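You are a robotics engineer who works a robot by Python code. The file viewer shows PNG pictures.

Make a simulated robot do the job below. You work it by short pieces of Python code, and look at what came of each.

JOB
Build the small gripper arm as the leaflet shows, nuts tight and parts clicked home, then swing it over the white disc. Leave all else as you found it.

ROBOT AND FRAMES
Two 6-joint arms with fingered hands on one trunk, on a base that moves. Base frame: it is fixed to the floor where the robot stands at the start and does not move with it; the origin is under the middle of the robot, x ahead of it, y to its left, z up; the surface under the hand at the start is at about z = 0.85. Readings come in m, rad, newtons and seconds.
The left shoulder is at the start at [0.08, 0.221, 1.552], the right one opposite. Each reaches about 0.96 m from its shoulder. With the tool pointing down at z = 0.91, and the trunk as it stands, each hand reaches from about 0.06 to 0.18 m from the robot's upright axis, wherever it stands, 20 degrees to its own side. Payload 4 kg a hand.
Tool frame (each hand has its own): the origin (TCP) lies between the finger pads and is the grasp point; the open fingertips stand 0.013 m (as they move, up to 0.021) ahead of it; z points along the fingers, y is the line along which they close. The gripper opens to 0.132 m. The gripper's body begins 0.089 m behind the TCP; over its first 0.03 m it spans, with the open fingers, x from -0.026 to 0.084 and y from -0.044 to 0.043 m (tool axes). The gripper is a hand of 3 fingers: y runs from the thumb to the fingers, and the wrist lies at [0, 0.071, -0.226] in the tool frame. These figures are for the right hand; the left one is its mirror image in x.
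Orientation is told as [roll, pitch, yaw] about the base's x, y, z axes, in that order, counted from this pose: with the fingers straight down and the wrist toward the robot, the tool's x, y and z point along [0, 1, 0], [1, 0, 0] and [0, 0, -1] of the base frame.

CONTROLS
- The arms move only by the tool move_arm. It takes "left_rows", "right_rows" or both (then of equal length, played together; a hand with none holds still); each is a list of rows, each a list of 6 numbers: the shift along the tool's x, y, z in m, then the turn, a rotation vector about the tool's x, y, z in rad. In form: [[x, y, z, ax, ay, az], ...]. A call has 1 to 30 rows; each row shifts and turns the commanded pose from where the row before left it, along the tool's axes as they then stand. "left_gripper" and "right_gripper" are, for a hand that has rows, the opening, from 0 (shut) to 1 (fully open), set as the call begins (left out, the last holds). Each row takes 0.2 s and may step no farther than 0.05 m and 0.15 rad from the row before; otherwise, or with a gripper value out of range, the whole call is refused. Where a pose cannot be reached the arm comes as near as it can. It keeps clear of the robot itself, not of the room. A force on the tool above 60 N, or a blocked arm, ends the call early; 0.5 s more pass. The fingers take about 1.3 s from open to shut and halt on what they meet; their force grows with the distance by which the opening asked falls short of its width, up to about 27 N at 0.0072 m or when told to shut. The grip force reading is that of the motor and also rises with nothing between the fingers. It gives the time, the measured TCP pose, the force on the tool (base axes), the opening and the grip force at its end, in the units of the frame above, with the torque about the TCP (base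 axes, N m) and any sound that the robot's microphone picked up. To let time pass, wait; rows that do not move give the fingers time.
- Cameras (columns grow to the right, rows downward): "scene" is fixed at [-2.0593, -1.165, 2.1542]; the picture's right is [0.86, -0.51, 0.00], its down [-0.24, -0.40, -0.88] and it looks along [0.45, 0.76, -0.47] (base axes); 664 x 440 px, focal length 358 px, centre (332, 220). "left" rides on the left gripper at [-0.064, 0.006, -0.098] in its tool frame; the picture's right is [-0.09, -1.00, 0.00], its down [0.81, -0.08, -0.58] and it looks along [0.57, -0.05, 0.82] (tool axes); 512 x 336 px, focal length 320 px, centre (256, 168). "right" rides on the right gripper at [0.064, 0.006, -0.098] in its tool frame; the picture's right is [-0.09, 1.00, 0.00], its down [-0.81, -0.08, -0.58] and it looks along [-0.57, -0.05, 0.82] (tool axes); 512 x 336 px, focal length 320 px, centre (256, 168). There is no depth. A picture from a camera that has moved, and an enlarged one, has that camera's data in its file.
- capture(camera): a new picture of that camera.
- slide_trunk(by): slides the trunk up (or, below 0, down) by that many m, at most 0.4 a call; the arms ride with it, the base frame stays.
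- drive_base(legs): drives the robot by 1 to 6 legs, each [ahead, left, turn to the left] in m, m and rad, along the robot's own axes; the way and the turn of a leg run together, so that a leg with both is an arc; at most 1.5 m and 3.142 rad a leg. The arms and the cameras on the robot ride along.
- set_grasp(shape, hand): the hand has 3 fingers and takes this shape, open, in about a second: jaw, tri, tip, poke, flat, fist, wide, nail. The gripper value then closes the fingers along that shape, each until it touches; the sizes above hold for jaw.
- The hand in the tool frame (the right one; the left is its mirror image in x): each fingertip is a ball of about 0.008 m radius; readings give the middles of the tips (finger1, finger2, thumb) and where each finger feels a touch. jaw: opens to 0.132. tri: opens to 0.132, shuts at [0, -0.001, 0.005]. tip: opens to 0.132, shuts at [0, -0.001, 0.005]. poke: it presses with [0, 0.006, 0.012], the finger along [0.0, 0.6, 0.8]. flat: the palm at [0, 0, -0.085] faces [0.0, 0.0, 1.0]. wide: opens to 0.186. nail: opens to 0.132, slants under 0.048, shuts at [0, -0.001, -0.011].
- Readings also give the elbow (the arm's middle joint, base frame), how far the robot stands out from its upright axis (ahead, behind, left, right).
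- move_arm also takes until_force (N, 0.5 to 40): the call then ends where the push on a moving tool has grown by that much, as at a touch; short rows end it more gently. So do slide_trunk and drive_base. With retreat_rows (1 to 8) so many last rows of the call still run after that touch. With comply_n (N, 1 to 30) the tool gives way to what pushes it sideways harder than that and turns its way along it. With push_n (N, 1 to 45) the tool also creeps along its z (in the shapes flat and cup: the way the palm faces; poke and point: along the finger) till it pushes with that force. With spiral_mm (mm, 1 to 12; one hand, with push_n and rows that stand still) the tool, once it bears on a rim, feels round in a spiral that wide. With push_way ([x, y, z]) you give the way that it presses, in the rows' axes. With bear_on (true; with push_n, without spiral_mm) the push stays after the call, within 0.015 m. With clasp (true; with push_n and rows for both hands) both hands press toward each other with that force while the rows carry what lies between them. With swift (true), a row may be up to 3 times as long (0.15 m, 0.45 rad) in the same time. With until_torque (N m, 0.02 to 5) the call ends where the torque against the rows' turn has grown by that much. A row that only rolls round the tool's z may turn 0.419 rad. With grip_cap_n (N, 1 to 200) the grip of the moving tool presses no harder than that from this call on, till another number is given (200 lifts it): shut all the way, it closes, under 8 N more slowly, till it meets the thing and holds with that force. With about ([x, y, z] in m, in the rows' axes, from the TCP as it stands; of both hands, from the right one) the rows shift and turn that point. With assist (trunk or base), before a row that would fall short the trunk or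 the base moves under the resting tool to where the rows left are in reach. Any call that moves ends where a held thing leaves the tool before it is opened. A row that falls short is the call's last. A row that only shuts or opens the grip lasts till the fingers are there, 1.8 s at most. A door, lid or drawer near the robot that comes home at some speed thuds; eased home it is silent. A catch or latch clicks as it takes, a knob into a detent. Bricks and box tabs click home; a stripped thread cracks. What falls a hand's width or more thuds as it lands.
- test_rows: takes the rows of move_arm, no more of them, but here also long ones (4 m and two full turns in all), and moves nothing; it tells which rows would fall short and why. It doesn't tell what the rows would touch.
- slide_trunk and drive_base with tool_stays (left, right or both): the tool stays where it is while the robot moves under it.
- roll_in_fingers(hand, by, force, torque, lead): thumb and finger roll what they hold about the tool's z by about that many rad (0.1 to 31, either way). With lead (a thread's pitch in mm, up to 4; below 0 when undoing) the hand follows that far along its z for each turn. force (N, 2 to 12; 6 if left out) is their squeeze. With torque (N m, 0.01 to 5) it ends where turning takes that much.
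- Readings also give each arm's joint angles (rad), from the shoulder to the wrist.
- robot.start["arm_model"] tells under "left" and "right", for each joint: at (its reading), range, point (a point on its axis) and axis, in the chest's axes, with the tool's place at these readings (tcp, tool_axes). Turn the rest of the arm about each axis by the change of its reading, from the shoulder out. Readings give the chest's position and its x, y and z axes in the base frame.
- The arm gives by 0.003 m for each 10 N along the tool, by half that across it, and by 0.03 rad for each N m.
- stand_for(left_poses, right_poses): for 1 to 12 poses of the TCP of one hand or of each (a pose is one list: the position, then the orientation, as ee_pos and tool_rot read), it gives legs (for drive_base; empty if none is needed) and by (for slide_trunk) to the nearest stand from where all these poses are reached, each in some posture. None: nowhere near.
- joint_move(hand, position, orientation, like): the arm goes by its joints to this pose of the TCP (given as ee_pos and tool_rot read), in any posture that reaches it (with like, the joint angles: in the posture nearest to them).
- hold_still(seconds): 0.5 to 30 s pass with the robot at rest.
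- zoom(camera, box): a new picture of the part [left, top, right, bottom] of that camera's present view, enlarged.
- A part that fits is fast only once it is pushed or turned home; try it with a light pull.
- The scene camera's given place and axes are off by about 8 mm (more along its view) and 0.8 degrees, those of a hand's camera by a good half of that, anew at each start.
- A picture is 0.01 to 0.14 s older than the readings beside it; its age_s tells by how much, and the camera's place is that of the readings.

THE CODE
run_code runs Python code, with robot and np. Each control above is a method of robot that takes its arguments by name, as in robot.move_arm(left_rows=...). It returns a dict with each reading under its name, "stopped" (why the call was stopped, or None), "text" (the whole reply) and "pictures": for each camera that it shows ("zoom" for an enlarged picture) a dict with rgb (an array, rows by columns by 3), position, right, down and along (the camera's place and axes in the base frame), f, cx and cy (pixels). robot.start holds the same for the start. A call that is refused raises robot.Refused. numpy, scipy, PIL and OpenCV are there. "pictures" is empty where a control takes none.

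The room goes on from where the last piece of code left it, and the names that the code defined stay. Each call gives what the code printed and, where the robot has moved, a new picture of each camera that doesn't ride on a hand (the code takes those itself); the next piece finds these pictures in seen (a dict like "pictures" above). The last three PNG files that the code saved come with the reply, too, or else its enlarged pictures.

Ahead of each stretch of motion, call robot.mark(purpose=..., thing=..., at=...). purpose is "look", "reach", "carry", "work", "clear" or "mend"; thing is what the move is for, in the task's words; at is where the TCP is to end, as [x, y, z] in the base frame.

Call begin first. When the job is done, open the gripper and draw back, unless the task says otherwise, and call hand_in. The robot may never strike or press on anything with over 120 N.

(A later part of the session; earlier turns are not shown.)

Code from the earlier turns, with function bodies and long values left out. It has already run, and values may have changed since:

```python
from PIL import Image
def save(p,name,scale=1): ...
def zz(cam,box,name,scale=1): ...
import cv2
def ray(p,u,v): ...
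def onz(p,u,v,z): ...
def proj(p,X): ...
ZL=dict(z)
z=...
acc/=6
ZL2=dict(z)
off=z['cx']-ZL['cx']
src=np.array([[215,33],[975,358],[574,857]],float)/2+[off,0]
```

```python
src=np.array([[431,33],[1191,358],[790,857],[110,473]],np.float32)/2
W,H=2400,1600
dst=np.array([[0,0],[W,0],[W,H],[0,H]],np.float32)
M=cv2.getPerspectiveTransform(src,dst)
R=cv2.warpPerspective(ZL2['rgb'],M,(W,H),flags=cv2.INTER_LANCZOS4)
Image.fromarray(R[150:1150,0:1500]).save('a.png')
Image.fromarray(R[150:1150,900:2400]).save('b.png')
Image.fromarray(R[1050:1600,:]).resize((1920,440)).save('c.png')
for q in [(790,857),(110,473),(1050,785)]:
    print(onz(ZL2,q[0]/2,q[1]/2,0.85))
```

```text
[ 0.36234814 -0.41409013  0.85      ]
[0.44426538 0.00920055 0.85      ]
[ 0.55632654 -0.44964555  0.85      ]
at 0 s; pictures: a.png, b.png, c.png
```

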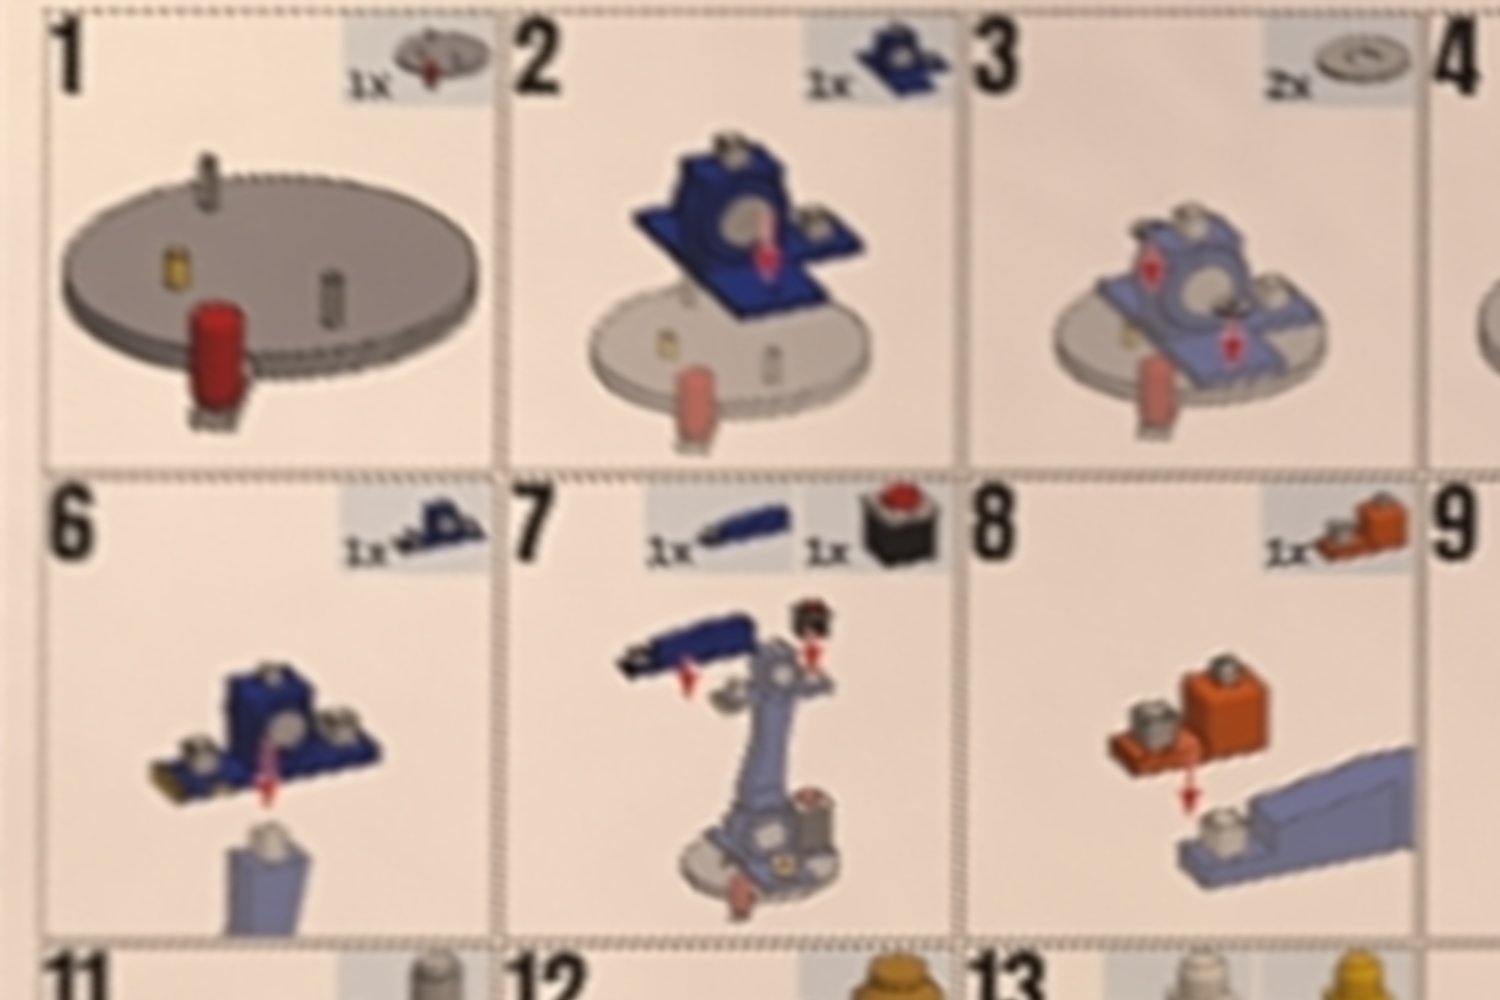

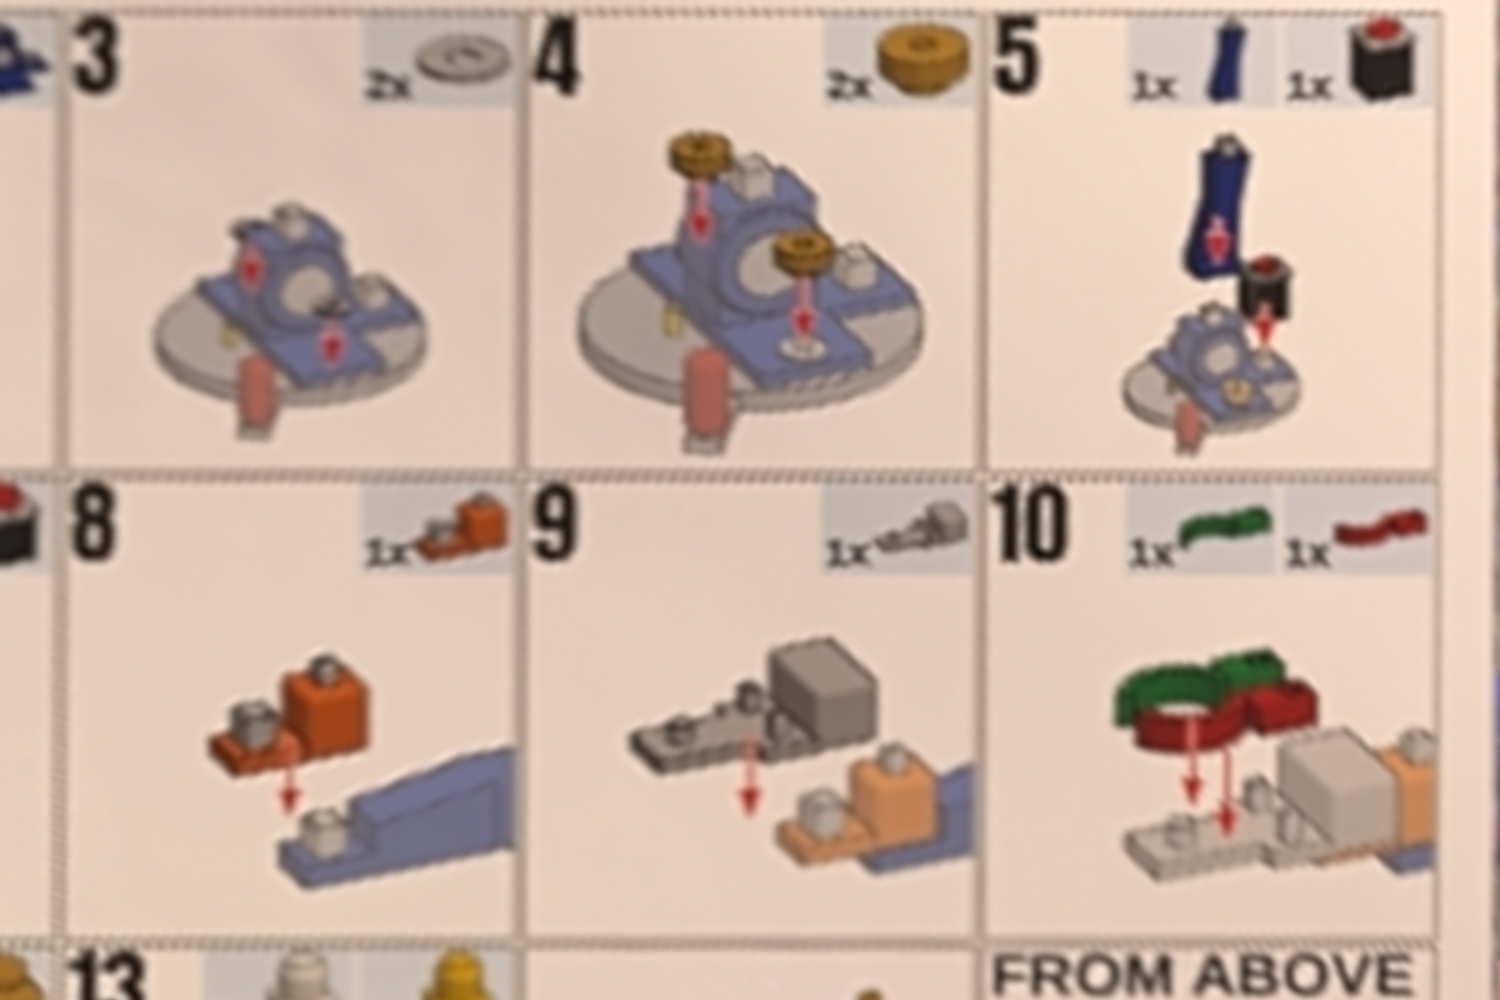

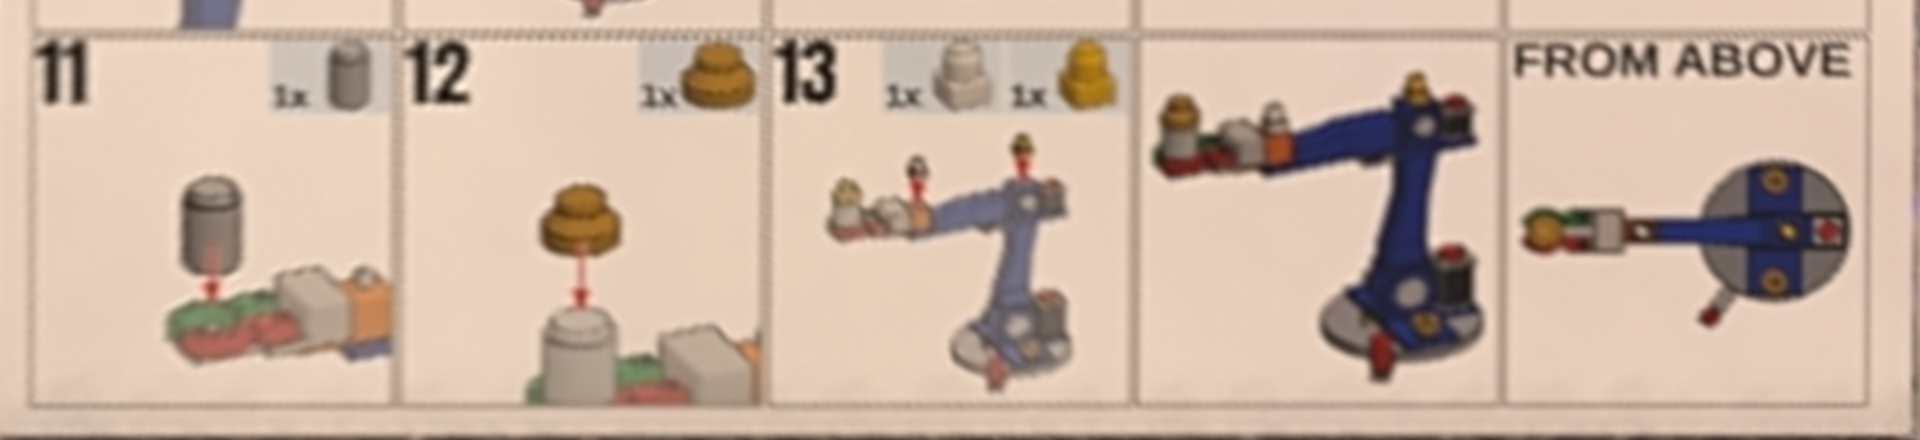

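```python
def ortho(p,x0,x1,y0,y1,z=0.85,res=0.001):
    # image: up = +x, left = +y
    xs=np.arange(x1,x0,-res); ys=np.arange(y1,y0,-res)
    X,Y=np.meshgrid(xs,ys,indexing='ij')
    P=np.stack([X,Y,np.full_like(X,z)],-1)
    uv=proj(p,P).astype(np.float32)
    zc=(P-np.array(p['position']))@np.array(p['along'])
    uv[zc<0.01]=-10
    return cv2.remap(p['rgb'],uv[...,0]-0.5,uv[...,1]-0.5,cv2.INTER_CUBIC)
def grid(im,x0,x1,y0,y1,res,step=0.1):
    im=im.copy()
    for x in np.arange(np.ceil(x0/step)*step,x1,step):
        r=int(round((x1-x)/res)); cv2.line(im,(0,r),(im.shape[1],r),(0,255,255),1); cv2.putText(im,'%.2f'%x,(2,r-2),0,0.45,(255,255,0),1)
    for y in np.arange(np.ceil(y0/step)*step,y1,step):
        c=int(round((y1-y)/res)); cv2.line(im,(c,0),(c,im.shape[0]),(0,255,255),1); cv2.putText(im,'%.2f'%y,(c+2,12),0,0.45,(255,255,0),1)
    return im
L0=robot.capture(camera='left')['pictures']['left']; R0=robot.capture(camera='right')['pictures']['right']
S0=robot.zoom(camera='scene',box=[470,170,664,300])['pictures']['zoom']
save(S0,'b.png',2)
B=(0.2,1.1,-0.8,0.8)
a=ortho(S0,*B); b=ortho(L0,*B); c=ortho(R0,*B)
m=b.sum(-1)>0; a[m]=b[m]; m=c.sum(-1)>0; a[m]=c[m]
Image.fromarray(grid(a,*B,0.001)).save('a.png')
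Image.fromarray(grid(ortho(S0,*B),*B,0.001)).save('c.png')
```

```text
at 0 s; pictures: b.png, a.png, c.png
```

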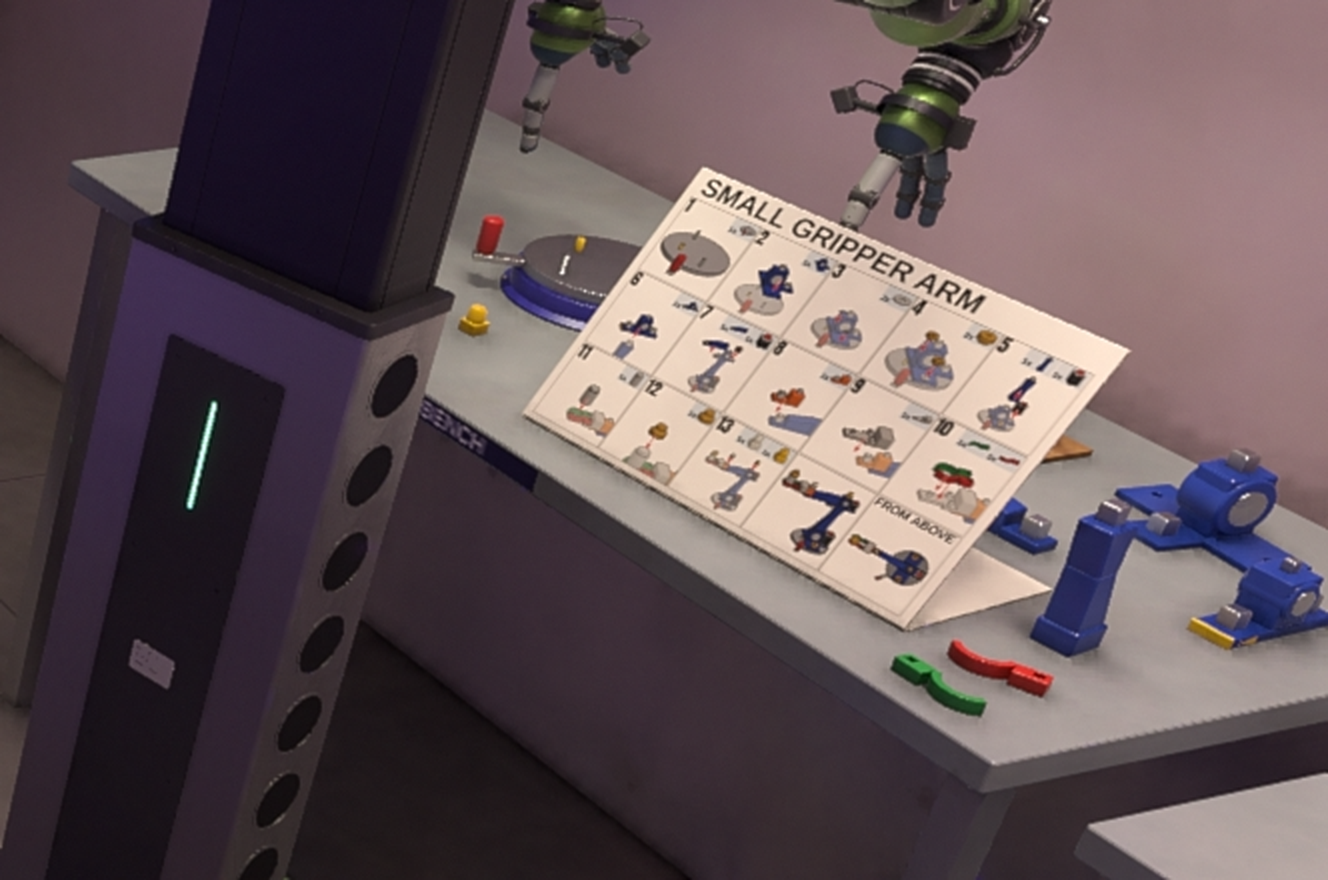

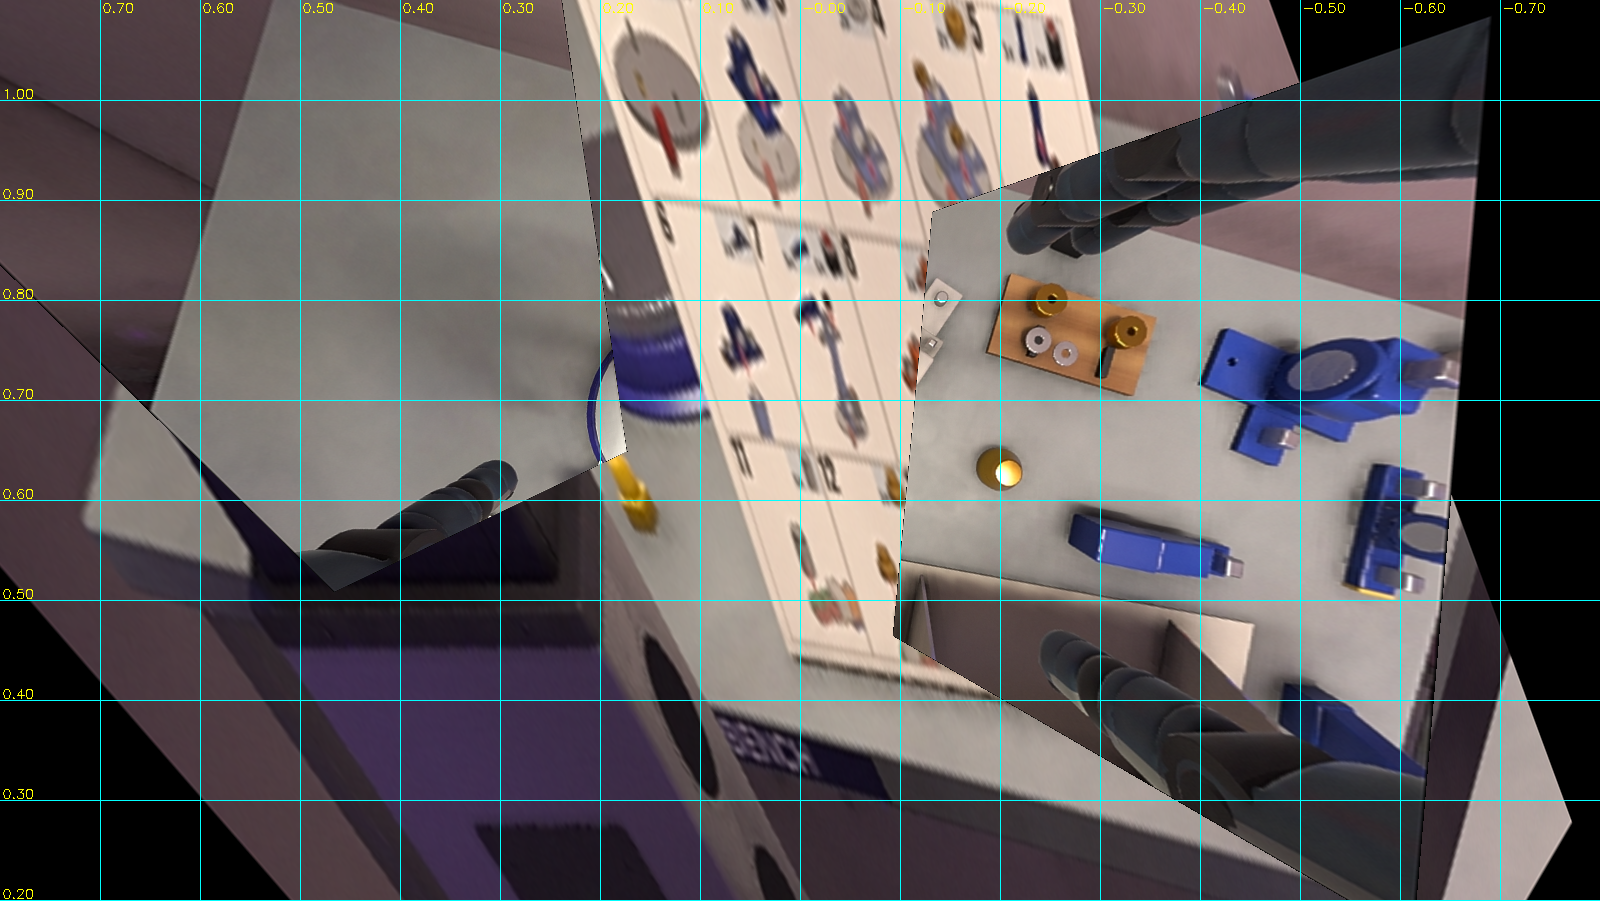

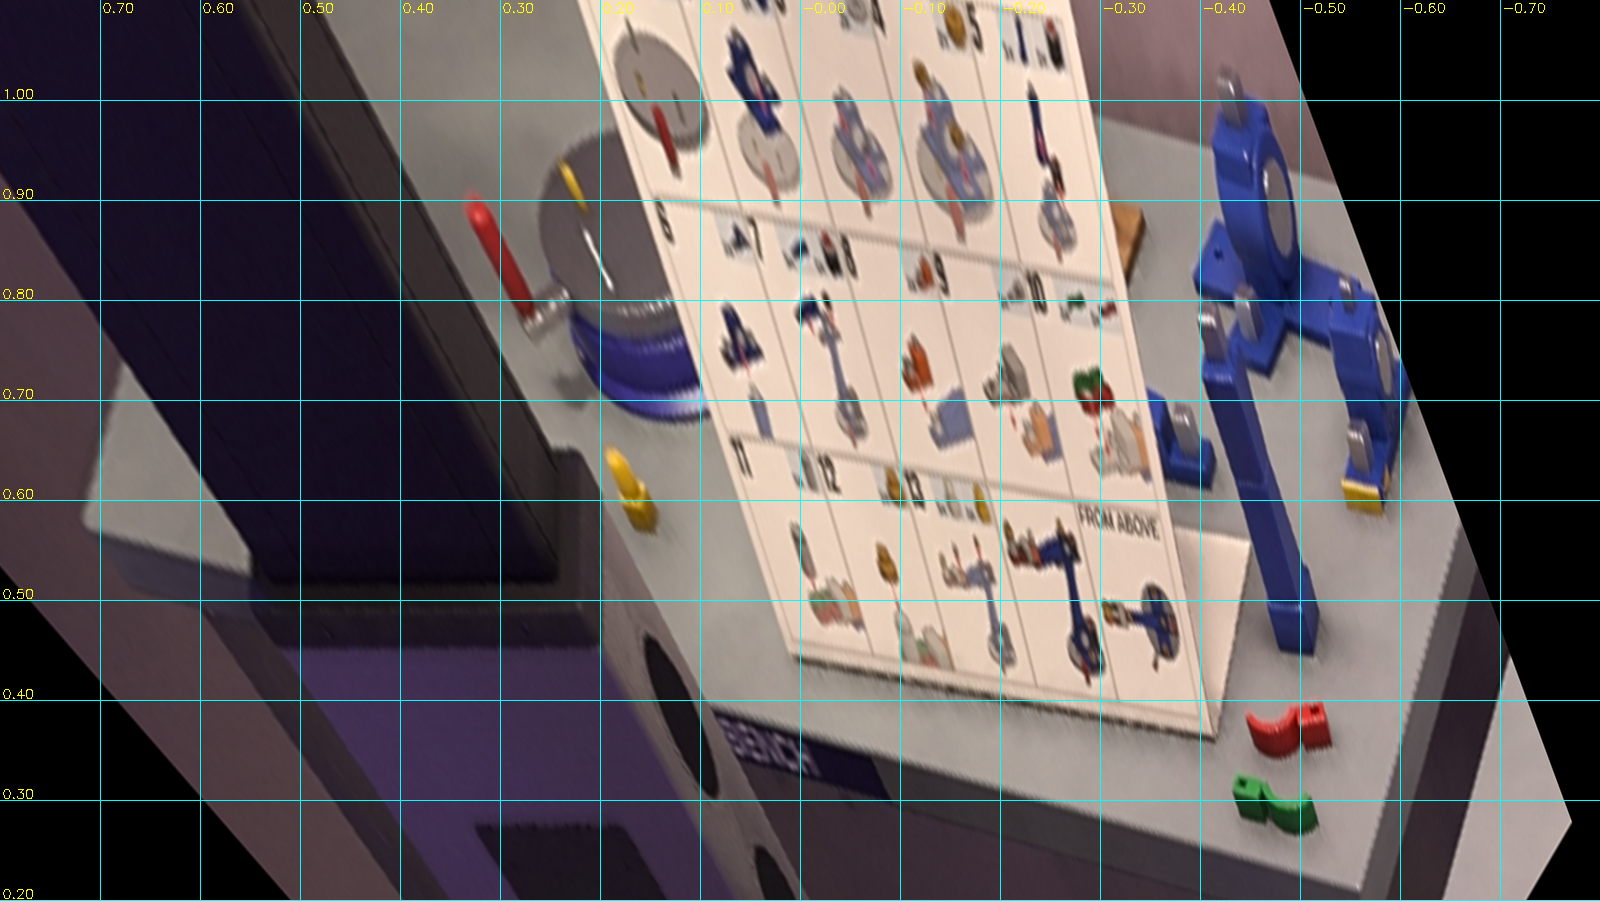

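```python
zt=zz('right',[280,70,440,215],'a.png',2.5)
zs=zz('right',[170,220,360,336],'b.png',2.5)
zp=zz('right',[280,0,460,100],'c.png',2.5)
```

```text
at 0 s; pictures: a.png, b.png, c.png
```

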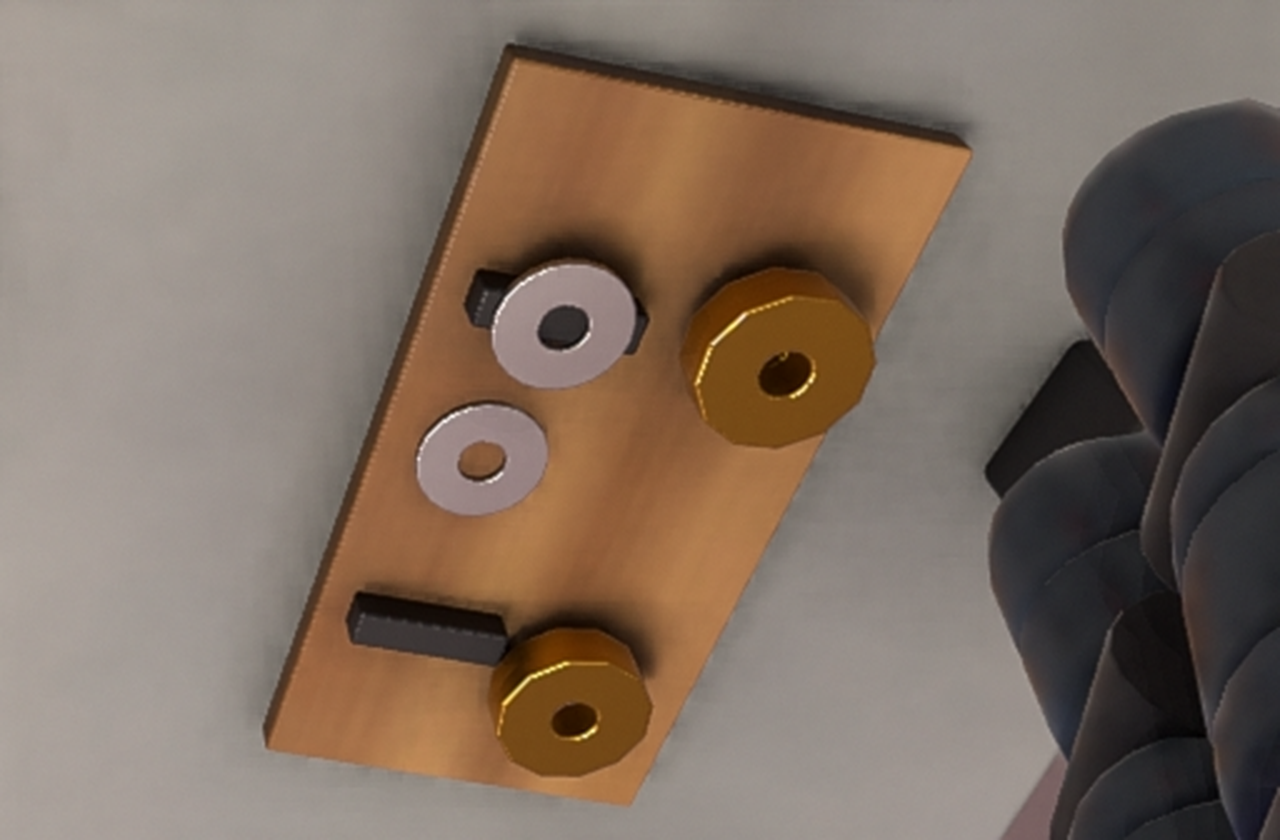

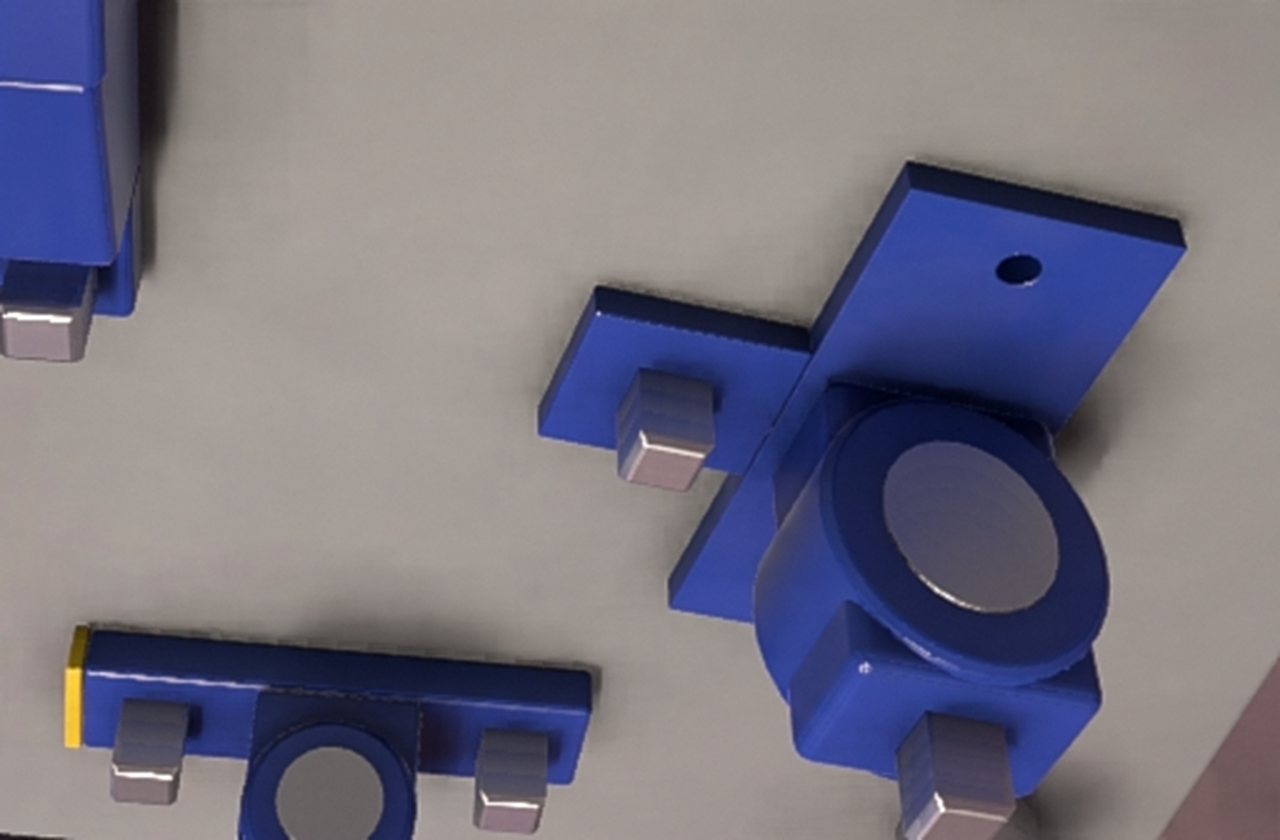

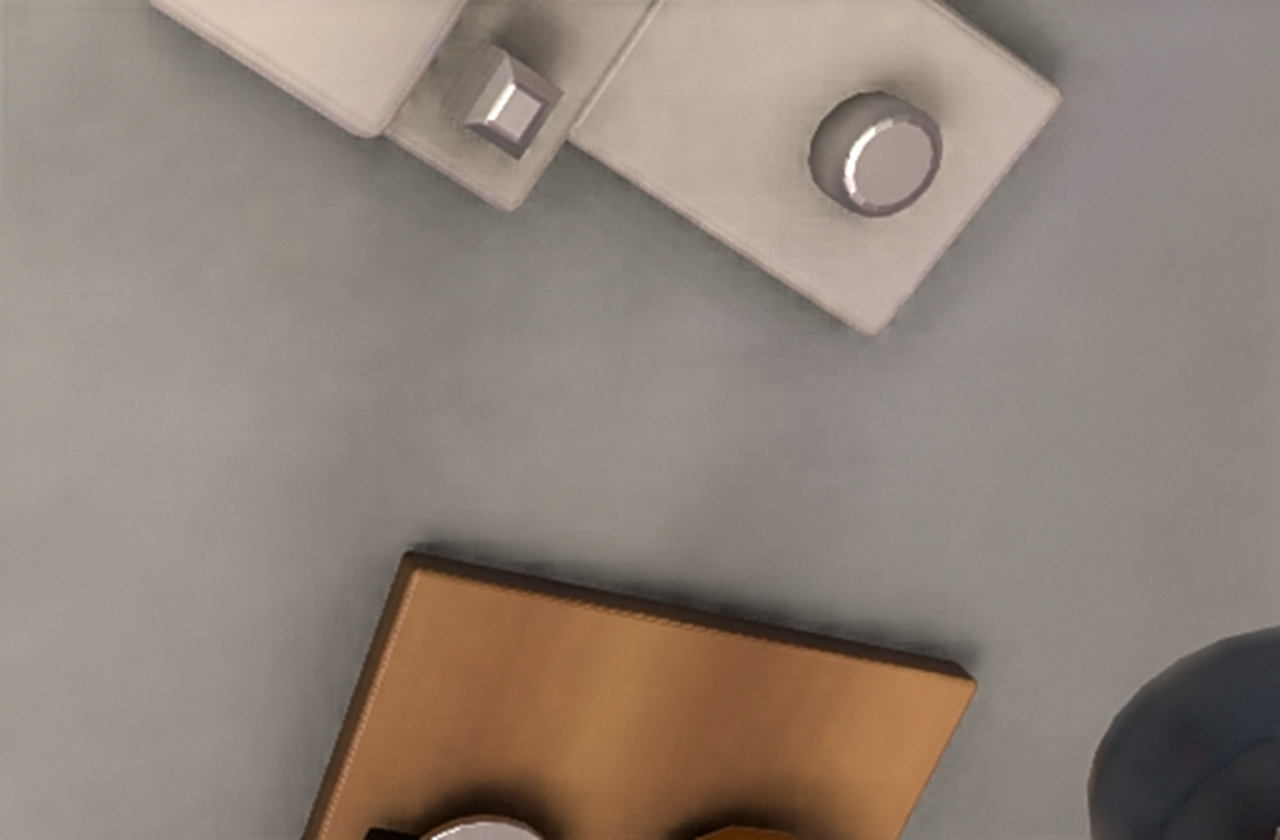

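```python
zz('scene',[480,70,664,215],'a.png',2)
zz('scene',[560,240,664,400],'b.png',1.5)
zz('scene',[240,120,470,230],'c.png',2)
```

```text
at 0 s; pictures: a.png, b.png, c.png
```

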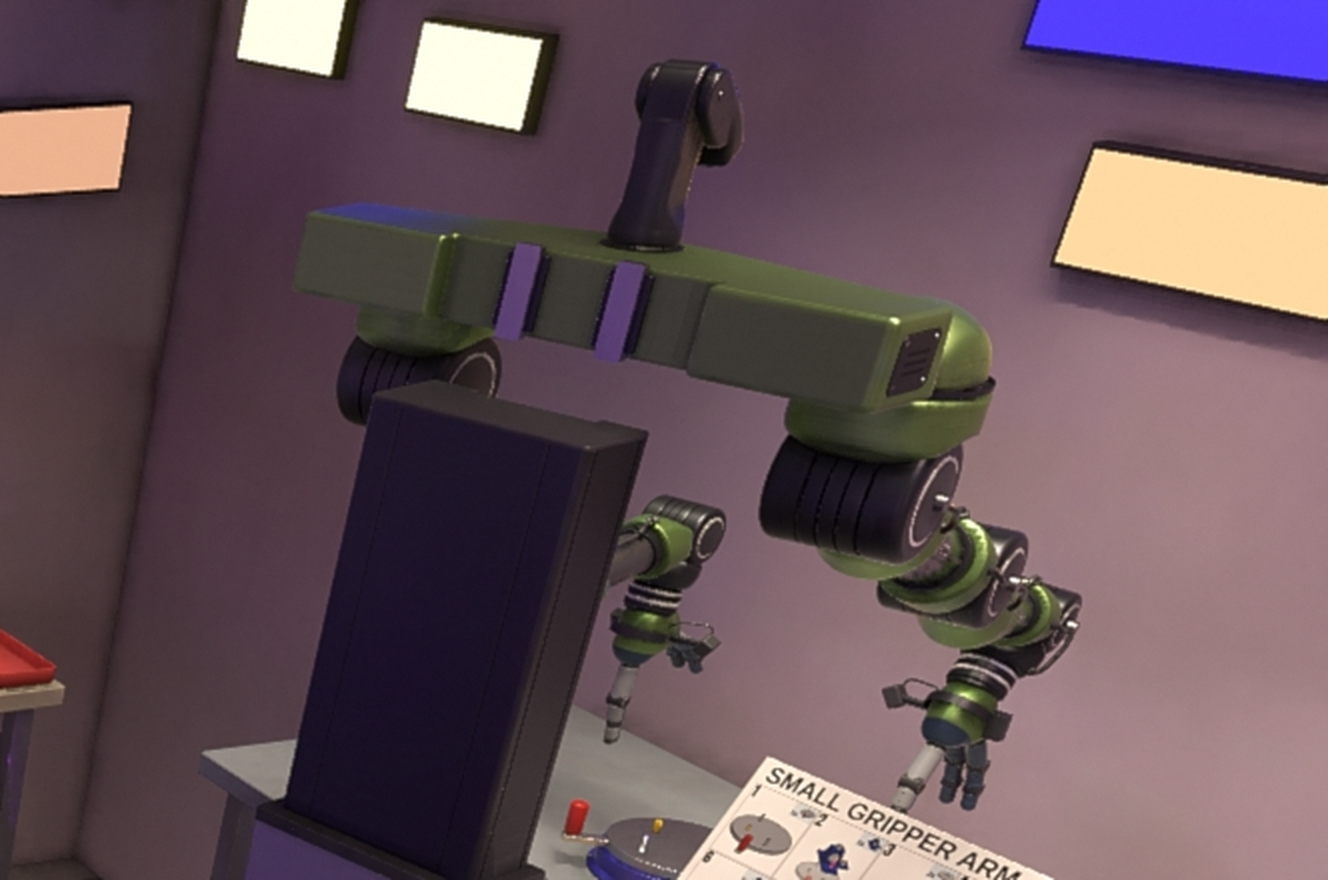

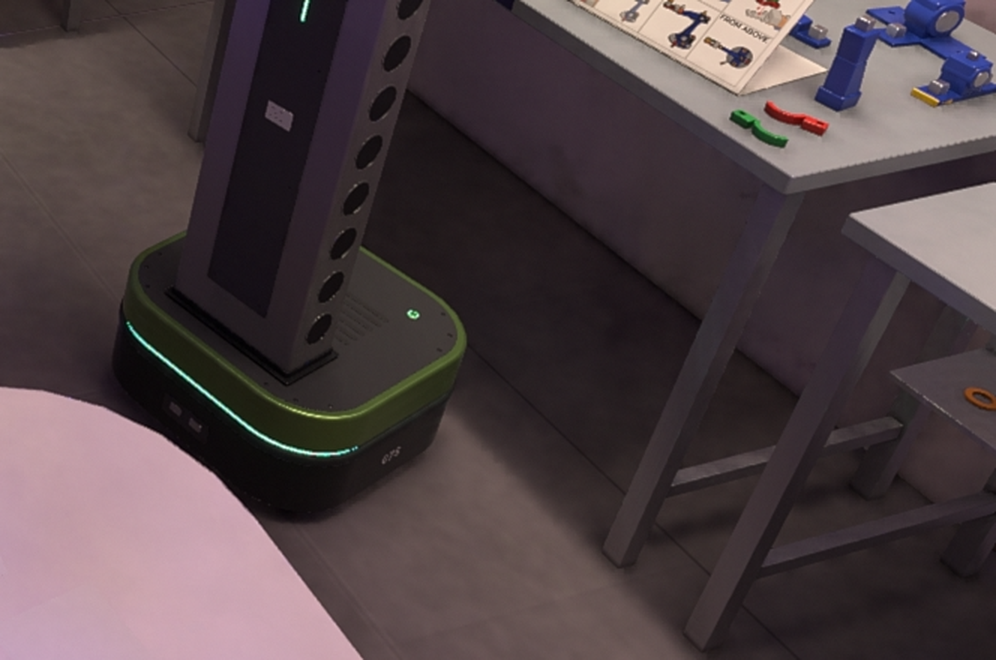

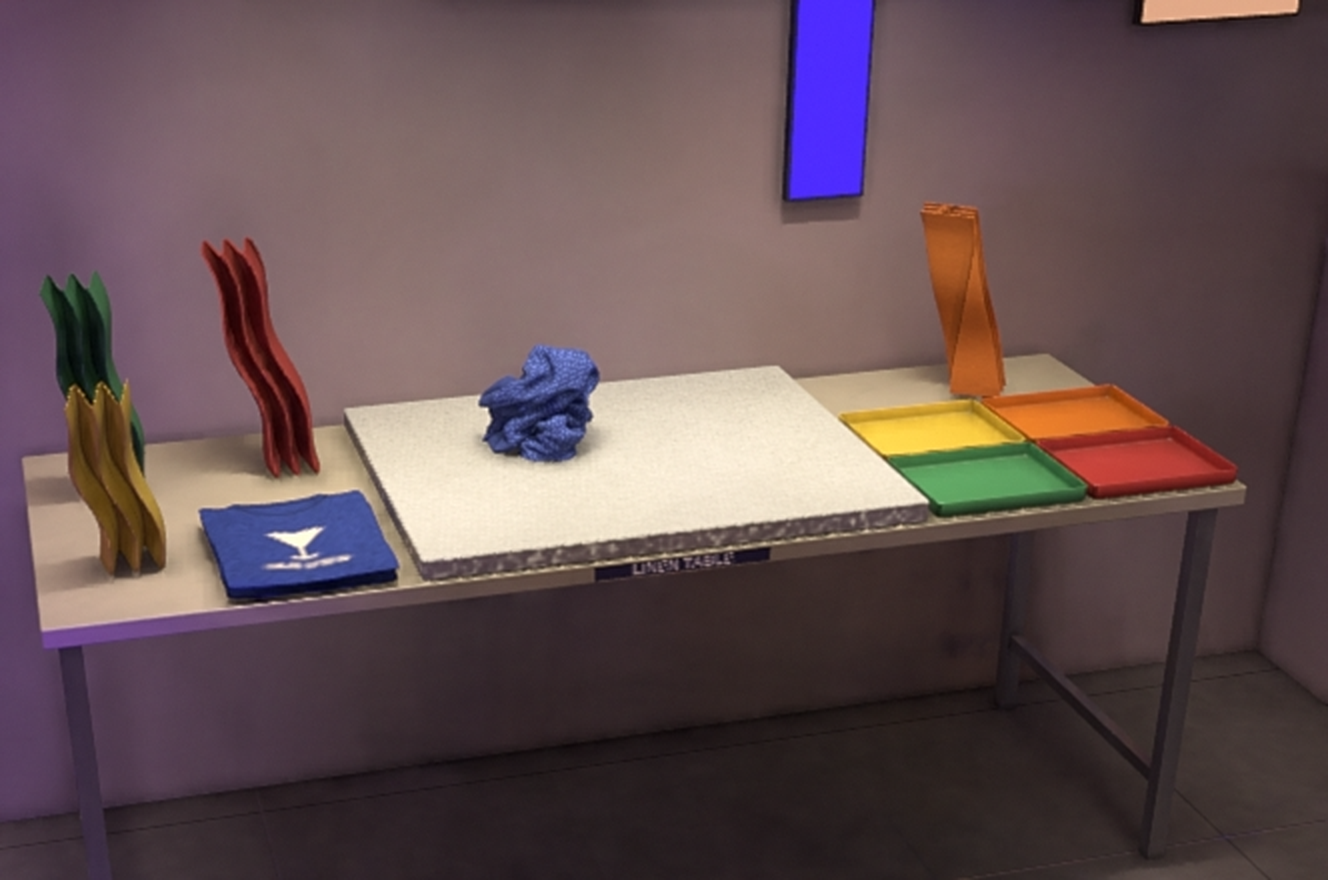

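```python
lib = r'''
import numpy as np, cv2, pickle
from PIL import Image
from scipy.spatial.transform import Rotation as Rot, Slerp
from scipy.optimize import least_squares
np.set_printoptions(precision=4,suppress=True,linewidth=160)
RZERO=np.array([[0,1,0],[1,0,0],[0,0,-1.]]).T
def rpy2R(r): return Rot.from_euler('xyz',r).as_matrix()@RZERO
def R2rpy(R): return Rot.from_matrix(R@RZERO.T).as_euler('xyz')
def Rz(a): return Rot.from_rotvec([0,0,a]).as_matrix()
def Rv(v): return Rot.from_rotvec(v).as_matrix()
def down(yawdeg): return rpy2R([0,0,np.radians(yawdeg)])
D=np.radians
AM=robot.start['arm_model']
IDX=[0,1,3,4,5,6]
def fk(hand,q,chest=None,full=False):
    m=AM[hand]; R=np.eye(3); t=np.zeros(3); pts=[]; axs=[]
    for i in range(7):
        p=np.array(m['point'][i]); a=np.array(m['axis'][i])
        pts.append(R@p+t); axs.append(R@a)
        if i==2: continue
        Ri=Rv(a/np.linalg.norm(a)*(q[i]-m['at'][i])); ti=p-Ri@p
        t=R@ti+t; R=R@Ri
    P=R@np.array(m['tcp'])+t; Rt=R@np.array(m['tool_axes']).T
    if chest is not None:
        cp,cR=chest; P=cR@P+cp; Rt=cR@Rt; pts=[cR@x+cp for x in pts]; axs=[cR@x for x in axs]
    if full: return P,Rt,np.array(pts),np.array(axs)
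    return P,Rt
def ik(hand,P,R,q0,chest,iters=60):
    q=np.array(q0,float); rg=np.array(AM[hand]['range'])
    for it in range(iters):
        p,r,pts,axs=fk(hand,q,chest,True)
        e=np.r_[P-p,0.3*Rot.from_matrix(R@r.T).as_rotvec()]
        if np.linalg.norm(e)<1e-5: break
        J=np.array([np.r_[np.cross(axs[i],p-pts[i]),0.3*axs[i]] for i in IDX]).T
        dq=np.linalg.solve(J.T@J+1e-5*np.eye(6),J.T@e)
        n=np.abs(dq).max()
        if n>0.3: dq*=0.3/n
        q[IDX]+=dq; q=np.clip(q,rg[:,0],rg[:,1])
    p,r=fk(hand,q,chest)
    err=np.linalg.norm(np.r_[P-p,0.3*Rot.from_matrix(R@r.T).as_rotvec()])
    return q,err
def margin(hand,q):
    rg=np.array(AM[hand]['range']); return np.minimum(q-rg[:,0],rg[:,1]-q)[IDX].min()
ST={'r':robot.start}
def upd(r):
    if 'right_ee_pos' in r: ST['r']=r
    return r
def pose(h): 
    r=ST['r']; return np.array(r[h+'_ee_pos']),rpy2R(r[h+'_tool_rot'])
def joints(h): return np.array(ST['r'][h+'_joint angles'])
def chest(): r=ST['r']; return np.array(r['chest position']),np.array(r['chest axes']).T
def chest_at(x,y,hd,z): return np.array([x+0.004*np.cos(hd),y+0.004*np.sin(hd),z]),Rz(hd)
'''
open('lib1.py','w').write(lib); exec(lib)
for h in ['left','right']:
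    P,R_=fk(h,joints(h),chest()); print(P,R2rpy(R_),pose(h)[0])
print(robot.start['text'][:1500])
print(repr(robot.start['right_ee_pos']),repr(robot.start['right_tool_rot']))
# reach table for the right hand, tool down
for cz in [1.55,1.45,1.35]:
  for yaw in [0,45,90,135,-45,-90,-135]:
    s=''
    for x in np.arange(0.2,0.95,0.05):
        q0=np.array([0,0.6,0,0.8,0,-1.2,0]); q0[6]=-D(yaw)*-1
        best=None
        for q7 in [D(yaw),-D(yaw)]:
            q0[6]=q7
            q,e=ik('right',np.array([x,-0.22,0.87]),down(yaw),q0,chest_at(0,0,0,cz))
            if best is None or e<best[1]: best=(q,e)
        s+=' %4s'%('%.2f'%margin('right',best[0]) if best[1]<1e-3 else '-')
    print(cz,'%4d'%yaw,s)
print(np.arange(0.2,0.95,0.05))
```

```text
[0.7245 0.2207 1.0544] [ 0.     -0.5019  0.    ] [0.7284 0.2209 1.0512]
[ 0.6714 -0.1372  1.0524] [ 0.0003 -0.0016  0.0011] [ 0.6758 -0.1374  1.0485]
clock: 0.0
left_ee_pos: [0.7284, 0.2209, 1.0512]
left_tool_rot: [-0.002, -0.499, -0.001]
left_ft_force: [-0.2, -1.5, 0.4]
left_moment: [-0.01, 0.01, 0.0]
left_width: 0.132
left_finger_force: 0.1
left_shape: jaw
left_fingertips: [[-0.0115, 0.0741, 0.0052], [0.0117, 0.0746, 0.0052], [0.0005, -0.0745, 0.0037]]
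left_joint angles: [0.0, 0.637, 0.0, 1.082, 0.0, -1.915, 0.0]
left_elbow: [0.3334, 0.2226, 1.2704]
right_ee_pos: [0.6758, -0.1374, 1.0485]
right_tool_rot: [0.001, 0.002, -0.001]
right_ft_force: [0.2, -0.1, 0.7]
right_moment: [-0.01, 0.0, 0.0]
right_width: 0.1319
right_finger_force: 0.0
right_shape: jaw
right_fingertips: [[0.0122, 0.0739, 0.005], [-0.0115, 0.0743, 0.005], [0.0005, -0.0755, 0.0039]]
right_joint angles: [-0.126, 1.051, 0.0, 0.272, 0.089, -2.014, 0.134]
right_elbow: [0.4207, -0.1769, 1.4]
trunk travel left (down, up): [-0.805, 0.035]
robot x, y, heading: [0.0024, -0.0019, 0.003]
stands out: [0.807, 0.29, 0.293, 0.3]
chest position: [0.0066, 0.0002, 1.552]
chest axes: [[1.0, 0.0, -0.004], [0.0, 1.0, -0.0003], [0.004, 0.0003, 1.0]]
[0.6758, -0.1374, 1.0485] [0.001, 0.002, -0.001]
1.55    0     -    -    -    -    -    -    - 0.13    -    -    -    -    -    -    -
1.55   45  0.03 0.01    -    - 0.01 0.04 0.10 0.20    -    -    -    -    -    -    -
1.55   90  0.31 0.34 0.36 0.37 0.39 0.41 0.45 0.50 0.60    -    -    -    -    -    -
1.55  135  0.42 0.53 0.65 0.77 0.87 0.92 0.94 0.97 1.02 0.72    -    -    -    -    -
1.55  -45  0.03 0.01 0.00 0.00 0.01 0.04 0.10 0.20    -    -    -    -    -    -    -
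1.55  -90  0.32 0.35 0.37 0.38 0.39 0.41 0.45 0.51 0.60    -    -    -    -    -    -
1.55 -135  0.42 0.53 0.64 0.77 0.87 0.92 0.94 0.97 1.01 0.73    -    -    -    -    -
1.45    0     -    -    -    -    -    -    -    -    -    -    -    -    -    -    -
1.45   45     -    -    -    -    -    -    -    -    - 0.20    -    -    -    -    -
1.45   90  0.10 0.13 0.14 0.15 0.16 0.18 0.22 0.26 0.32 0.41 0.30    -    -    -    -
1.45  135  0.27 0.31 0.38 0.46 0.56 0.67 0.69 0.72 0.76 0.82 0.90 0.36    -    -    -
1.45  -45     -    -    -    -    -    -    -    -    - 0.20    -    -    -    -    -
1.45  -90  0.11 0.13 0.14 0.15 0.17 0.19 0.22 0.26 0.32 0.41 0.31    -    -    -    -
1.45 -135  0.27 0.31 0.38 0.46 0.56 0.67 0.69 0.72 0.76 0.83 0.90 0.37    -    -    -
1.35    0     -    -    -    -    -    -    -    -    -    -    -    -    -    -    -
1.35   45     -    -    -    -    -    -    -    -    -    - 0.12    -    -    -    -
1.35   90     -    -    -    -    -    - 0.01 0.05 0.11 0.18 0.29    -    -    -    -
1.35  135     - 0.03 0.10 0.20 0.31 0.42 0.44 0.47 0.52 0.58 0.66 0.78 0.25    -    -
1.35  -45     -    -    -    -    -    -    -    -    -    - 0.11    -    -    -    -
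1.35  -90     -    -    -    -    -    - 0.01 0.05 0.11 0.18 0.29    -    -    -    -
1.35 -135     - 0.03 0.10 0.20 0.31 0.43 0.44 0.48 0.52 0.58 0.66 0.78 0.26    -    -
[0.2  0.25 0.3  0.35 0.4  0.45 0.5  0.55 0.6  0.65 0.7  0.75 0.8  0.85 0.9 ]
at 0 s; pictures: none, as the robot has not moved
```

```python
Pr,Rr=pose('right'); Pl,Rl=pose('left')
X=[Pr+Rr@np.array([0.0122,0.0739,0.005]),Pr+Rr@np.array([-0.0115,0.0743,0.005]),Pl+Rl@np.array([0.0005,-0.0745,0.0037])]
U=[(901,211),(928,216),(528,146)]
X+= [onz(R0,283/2,543/2,0.852),onz(R0,718/2,417/2,0.858),onz(R0,610/2,473/2,0.858),onz(R0,500/2,551/2,0.858)]
U+= [(1050,590),(1092,449),(1160,484),(1152,541)]
X=np.array(X);U=np.array(U)/2
def corr(p,w,t):
    q=dict(p); Rw=Rv(w)
    for k in ['right','down','along']: q[k]=Rw@np.array(p[k])
    q['position']=np.array(p['position'])+t; return q
def res(v): return np.r_[(proj(corr(S0,v[:3],v[3:]),X)-U).ravel(),v[:3]/0.014,v[3:]/0.008]
s=least_squares(res,np.zeros(6)); print(s.x,res(s.x)[:14].reshape(-1,2)); SC=s.x
Sc=corr(S0,SC[:3],SC[3:])
for n,q in dict(front_right=(993,763),front_left=(72,163),far1=(487,113),far2=(1328,520),right2=(1328,693),leafFR=(907,628),leafFL=(524,416),yellowlamp=(476,330),upper=(1070,640),green=(935,690),red=(1000,678),table2=(1088,826)).items():
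    print(n,onz(Sc,q[0]/2,q[1]/2,0.85))
# leaflet top
A=onz(Sc,907/2,628/2,0.852);Bq=onz(Sc,524/2,416/2,0.852); e=(Bq-A)/np.linalg.norm(Bq-A)
for base,q in [(A,(1131,351)),(Bq,(701,167))]:
    o,d=ray(Sc,q[0]/2,q[1]/2); t=((base-o)@e)/(d@e); print('top',o+t*d)
full=corr(robot.start['pictures']['scene'],SC[:3],SC[3:])
for q in [(360,620),(690,878)]: print('wall foot',onz(Sc,q[0]/2,q[1]/2,0))
print('left cam far edge',onz(L0,213/2,352/2,0.85),onz(L0,225/2,0,0.85),onz(L0,627/2,671/2,0.85))
print('right cam far edge',onz(R0,865/2,403/2,0.85),onz(R0,688/2,671/2,0.85))
zb=robot.zoom(camera='scene',box=[430,230,630,400])['pictures']['zoom']; save(zb,'a.png',2); zb=corr(zb,SC[:3],SC[3:])
```

```text
[ 0.0173  0.0203  0.0049  0.0257 -0.0081 -0.0019] [[  2.6048   0.1771]
 [  1.566    1.6383]
 [  1.0496   0.6601]
 [  5.3874  -0.8356]
 [  4.3503  -1.1241]
 [-21.2348  -0.3327]
 [  6.9266  -0.0338]]
front_right [ 0.1466 -0.5495  0.85  ]
front_left [0.5198 0.7095 0.85  ]
far1 [1.1113 0.5193 0.85  ]
far2 [ 0.8214 -0.5247  0.85  ]
right2 [ 0.4913 -0.6497  0.85  ]
leafFR [ 0.2958 -0.409   0.85  ]
leafFL [0.3764 0.0046 0.85  ]
yellowlamp [0.5157 0.1486 0.85  ]
upper [ 0.3961 -0.4948  0.85  ]
green [ 0.216  -0.4711  0.85  ]
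red [ 0.2818 -0.4916  0.85  ]
table2 [ 0.1212 -0.6305  0.85  ]
top [ 0.4448 -0.4399  1.1067]
top [ 0.5181 -0.0256  1.1136]
wall foot [1.1546 0.5335 0.    ]
wall foot [ 0.9829 -0.061   0.    ]
left cam far edge [1.1117 0.5225 0.85  ] [1.0296 0.2287 0.85  ] [0.6902 0.6494 0.85  ]
right cam far edge [ 0.872  -0.3516  0.85  ] [ 0.7846 -0.6629  0.85  ]
at 0 s; pictures: a.png
```

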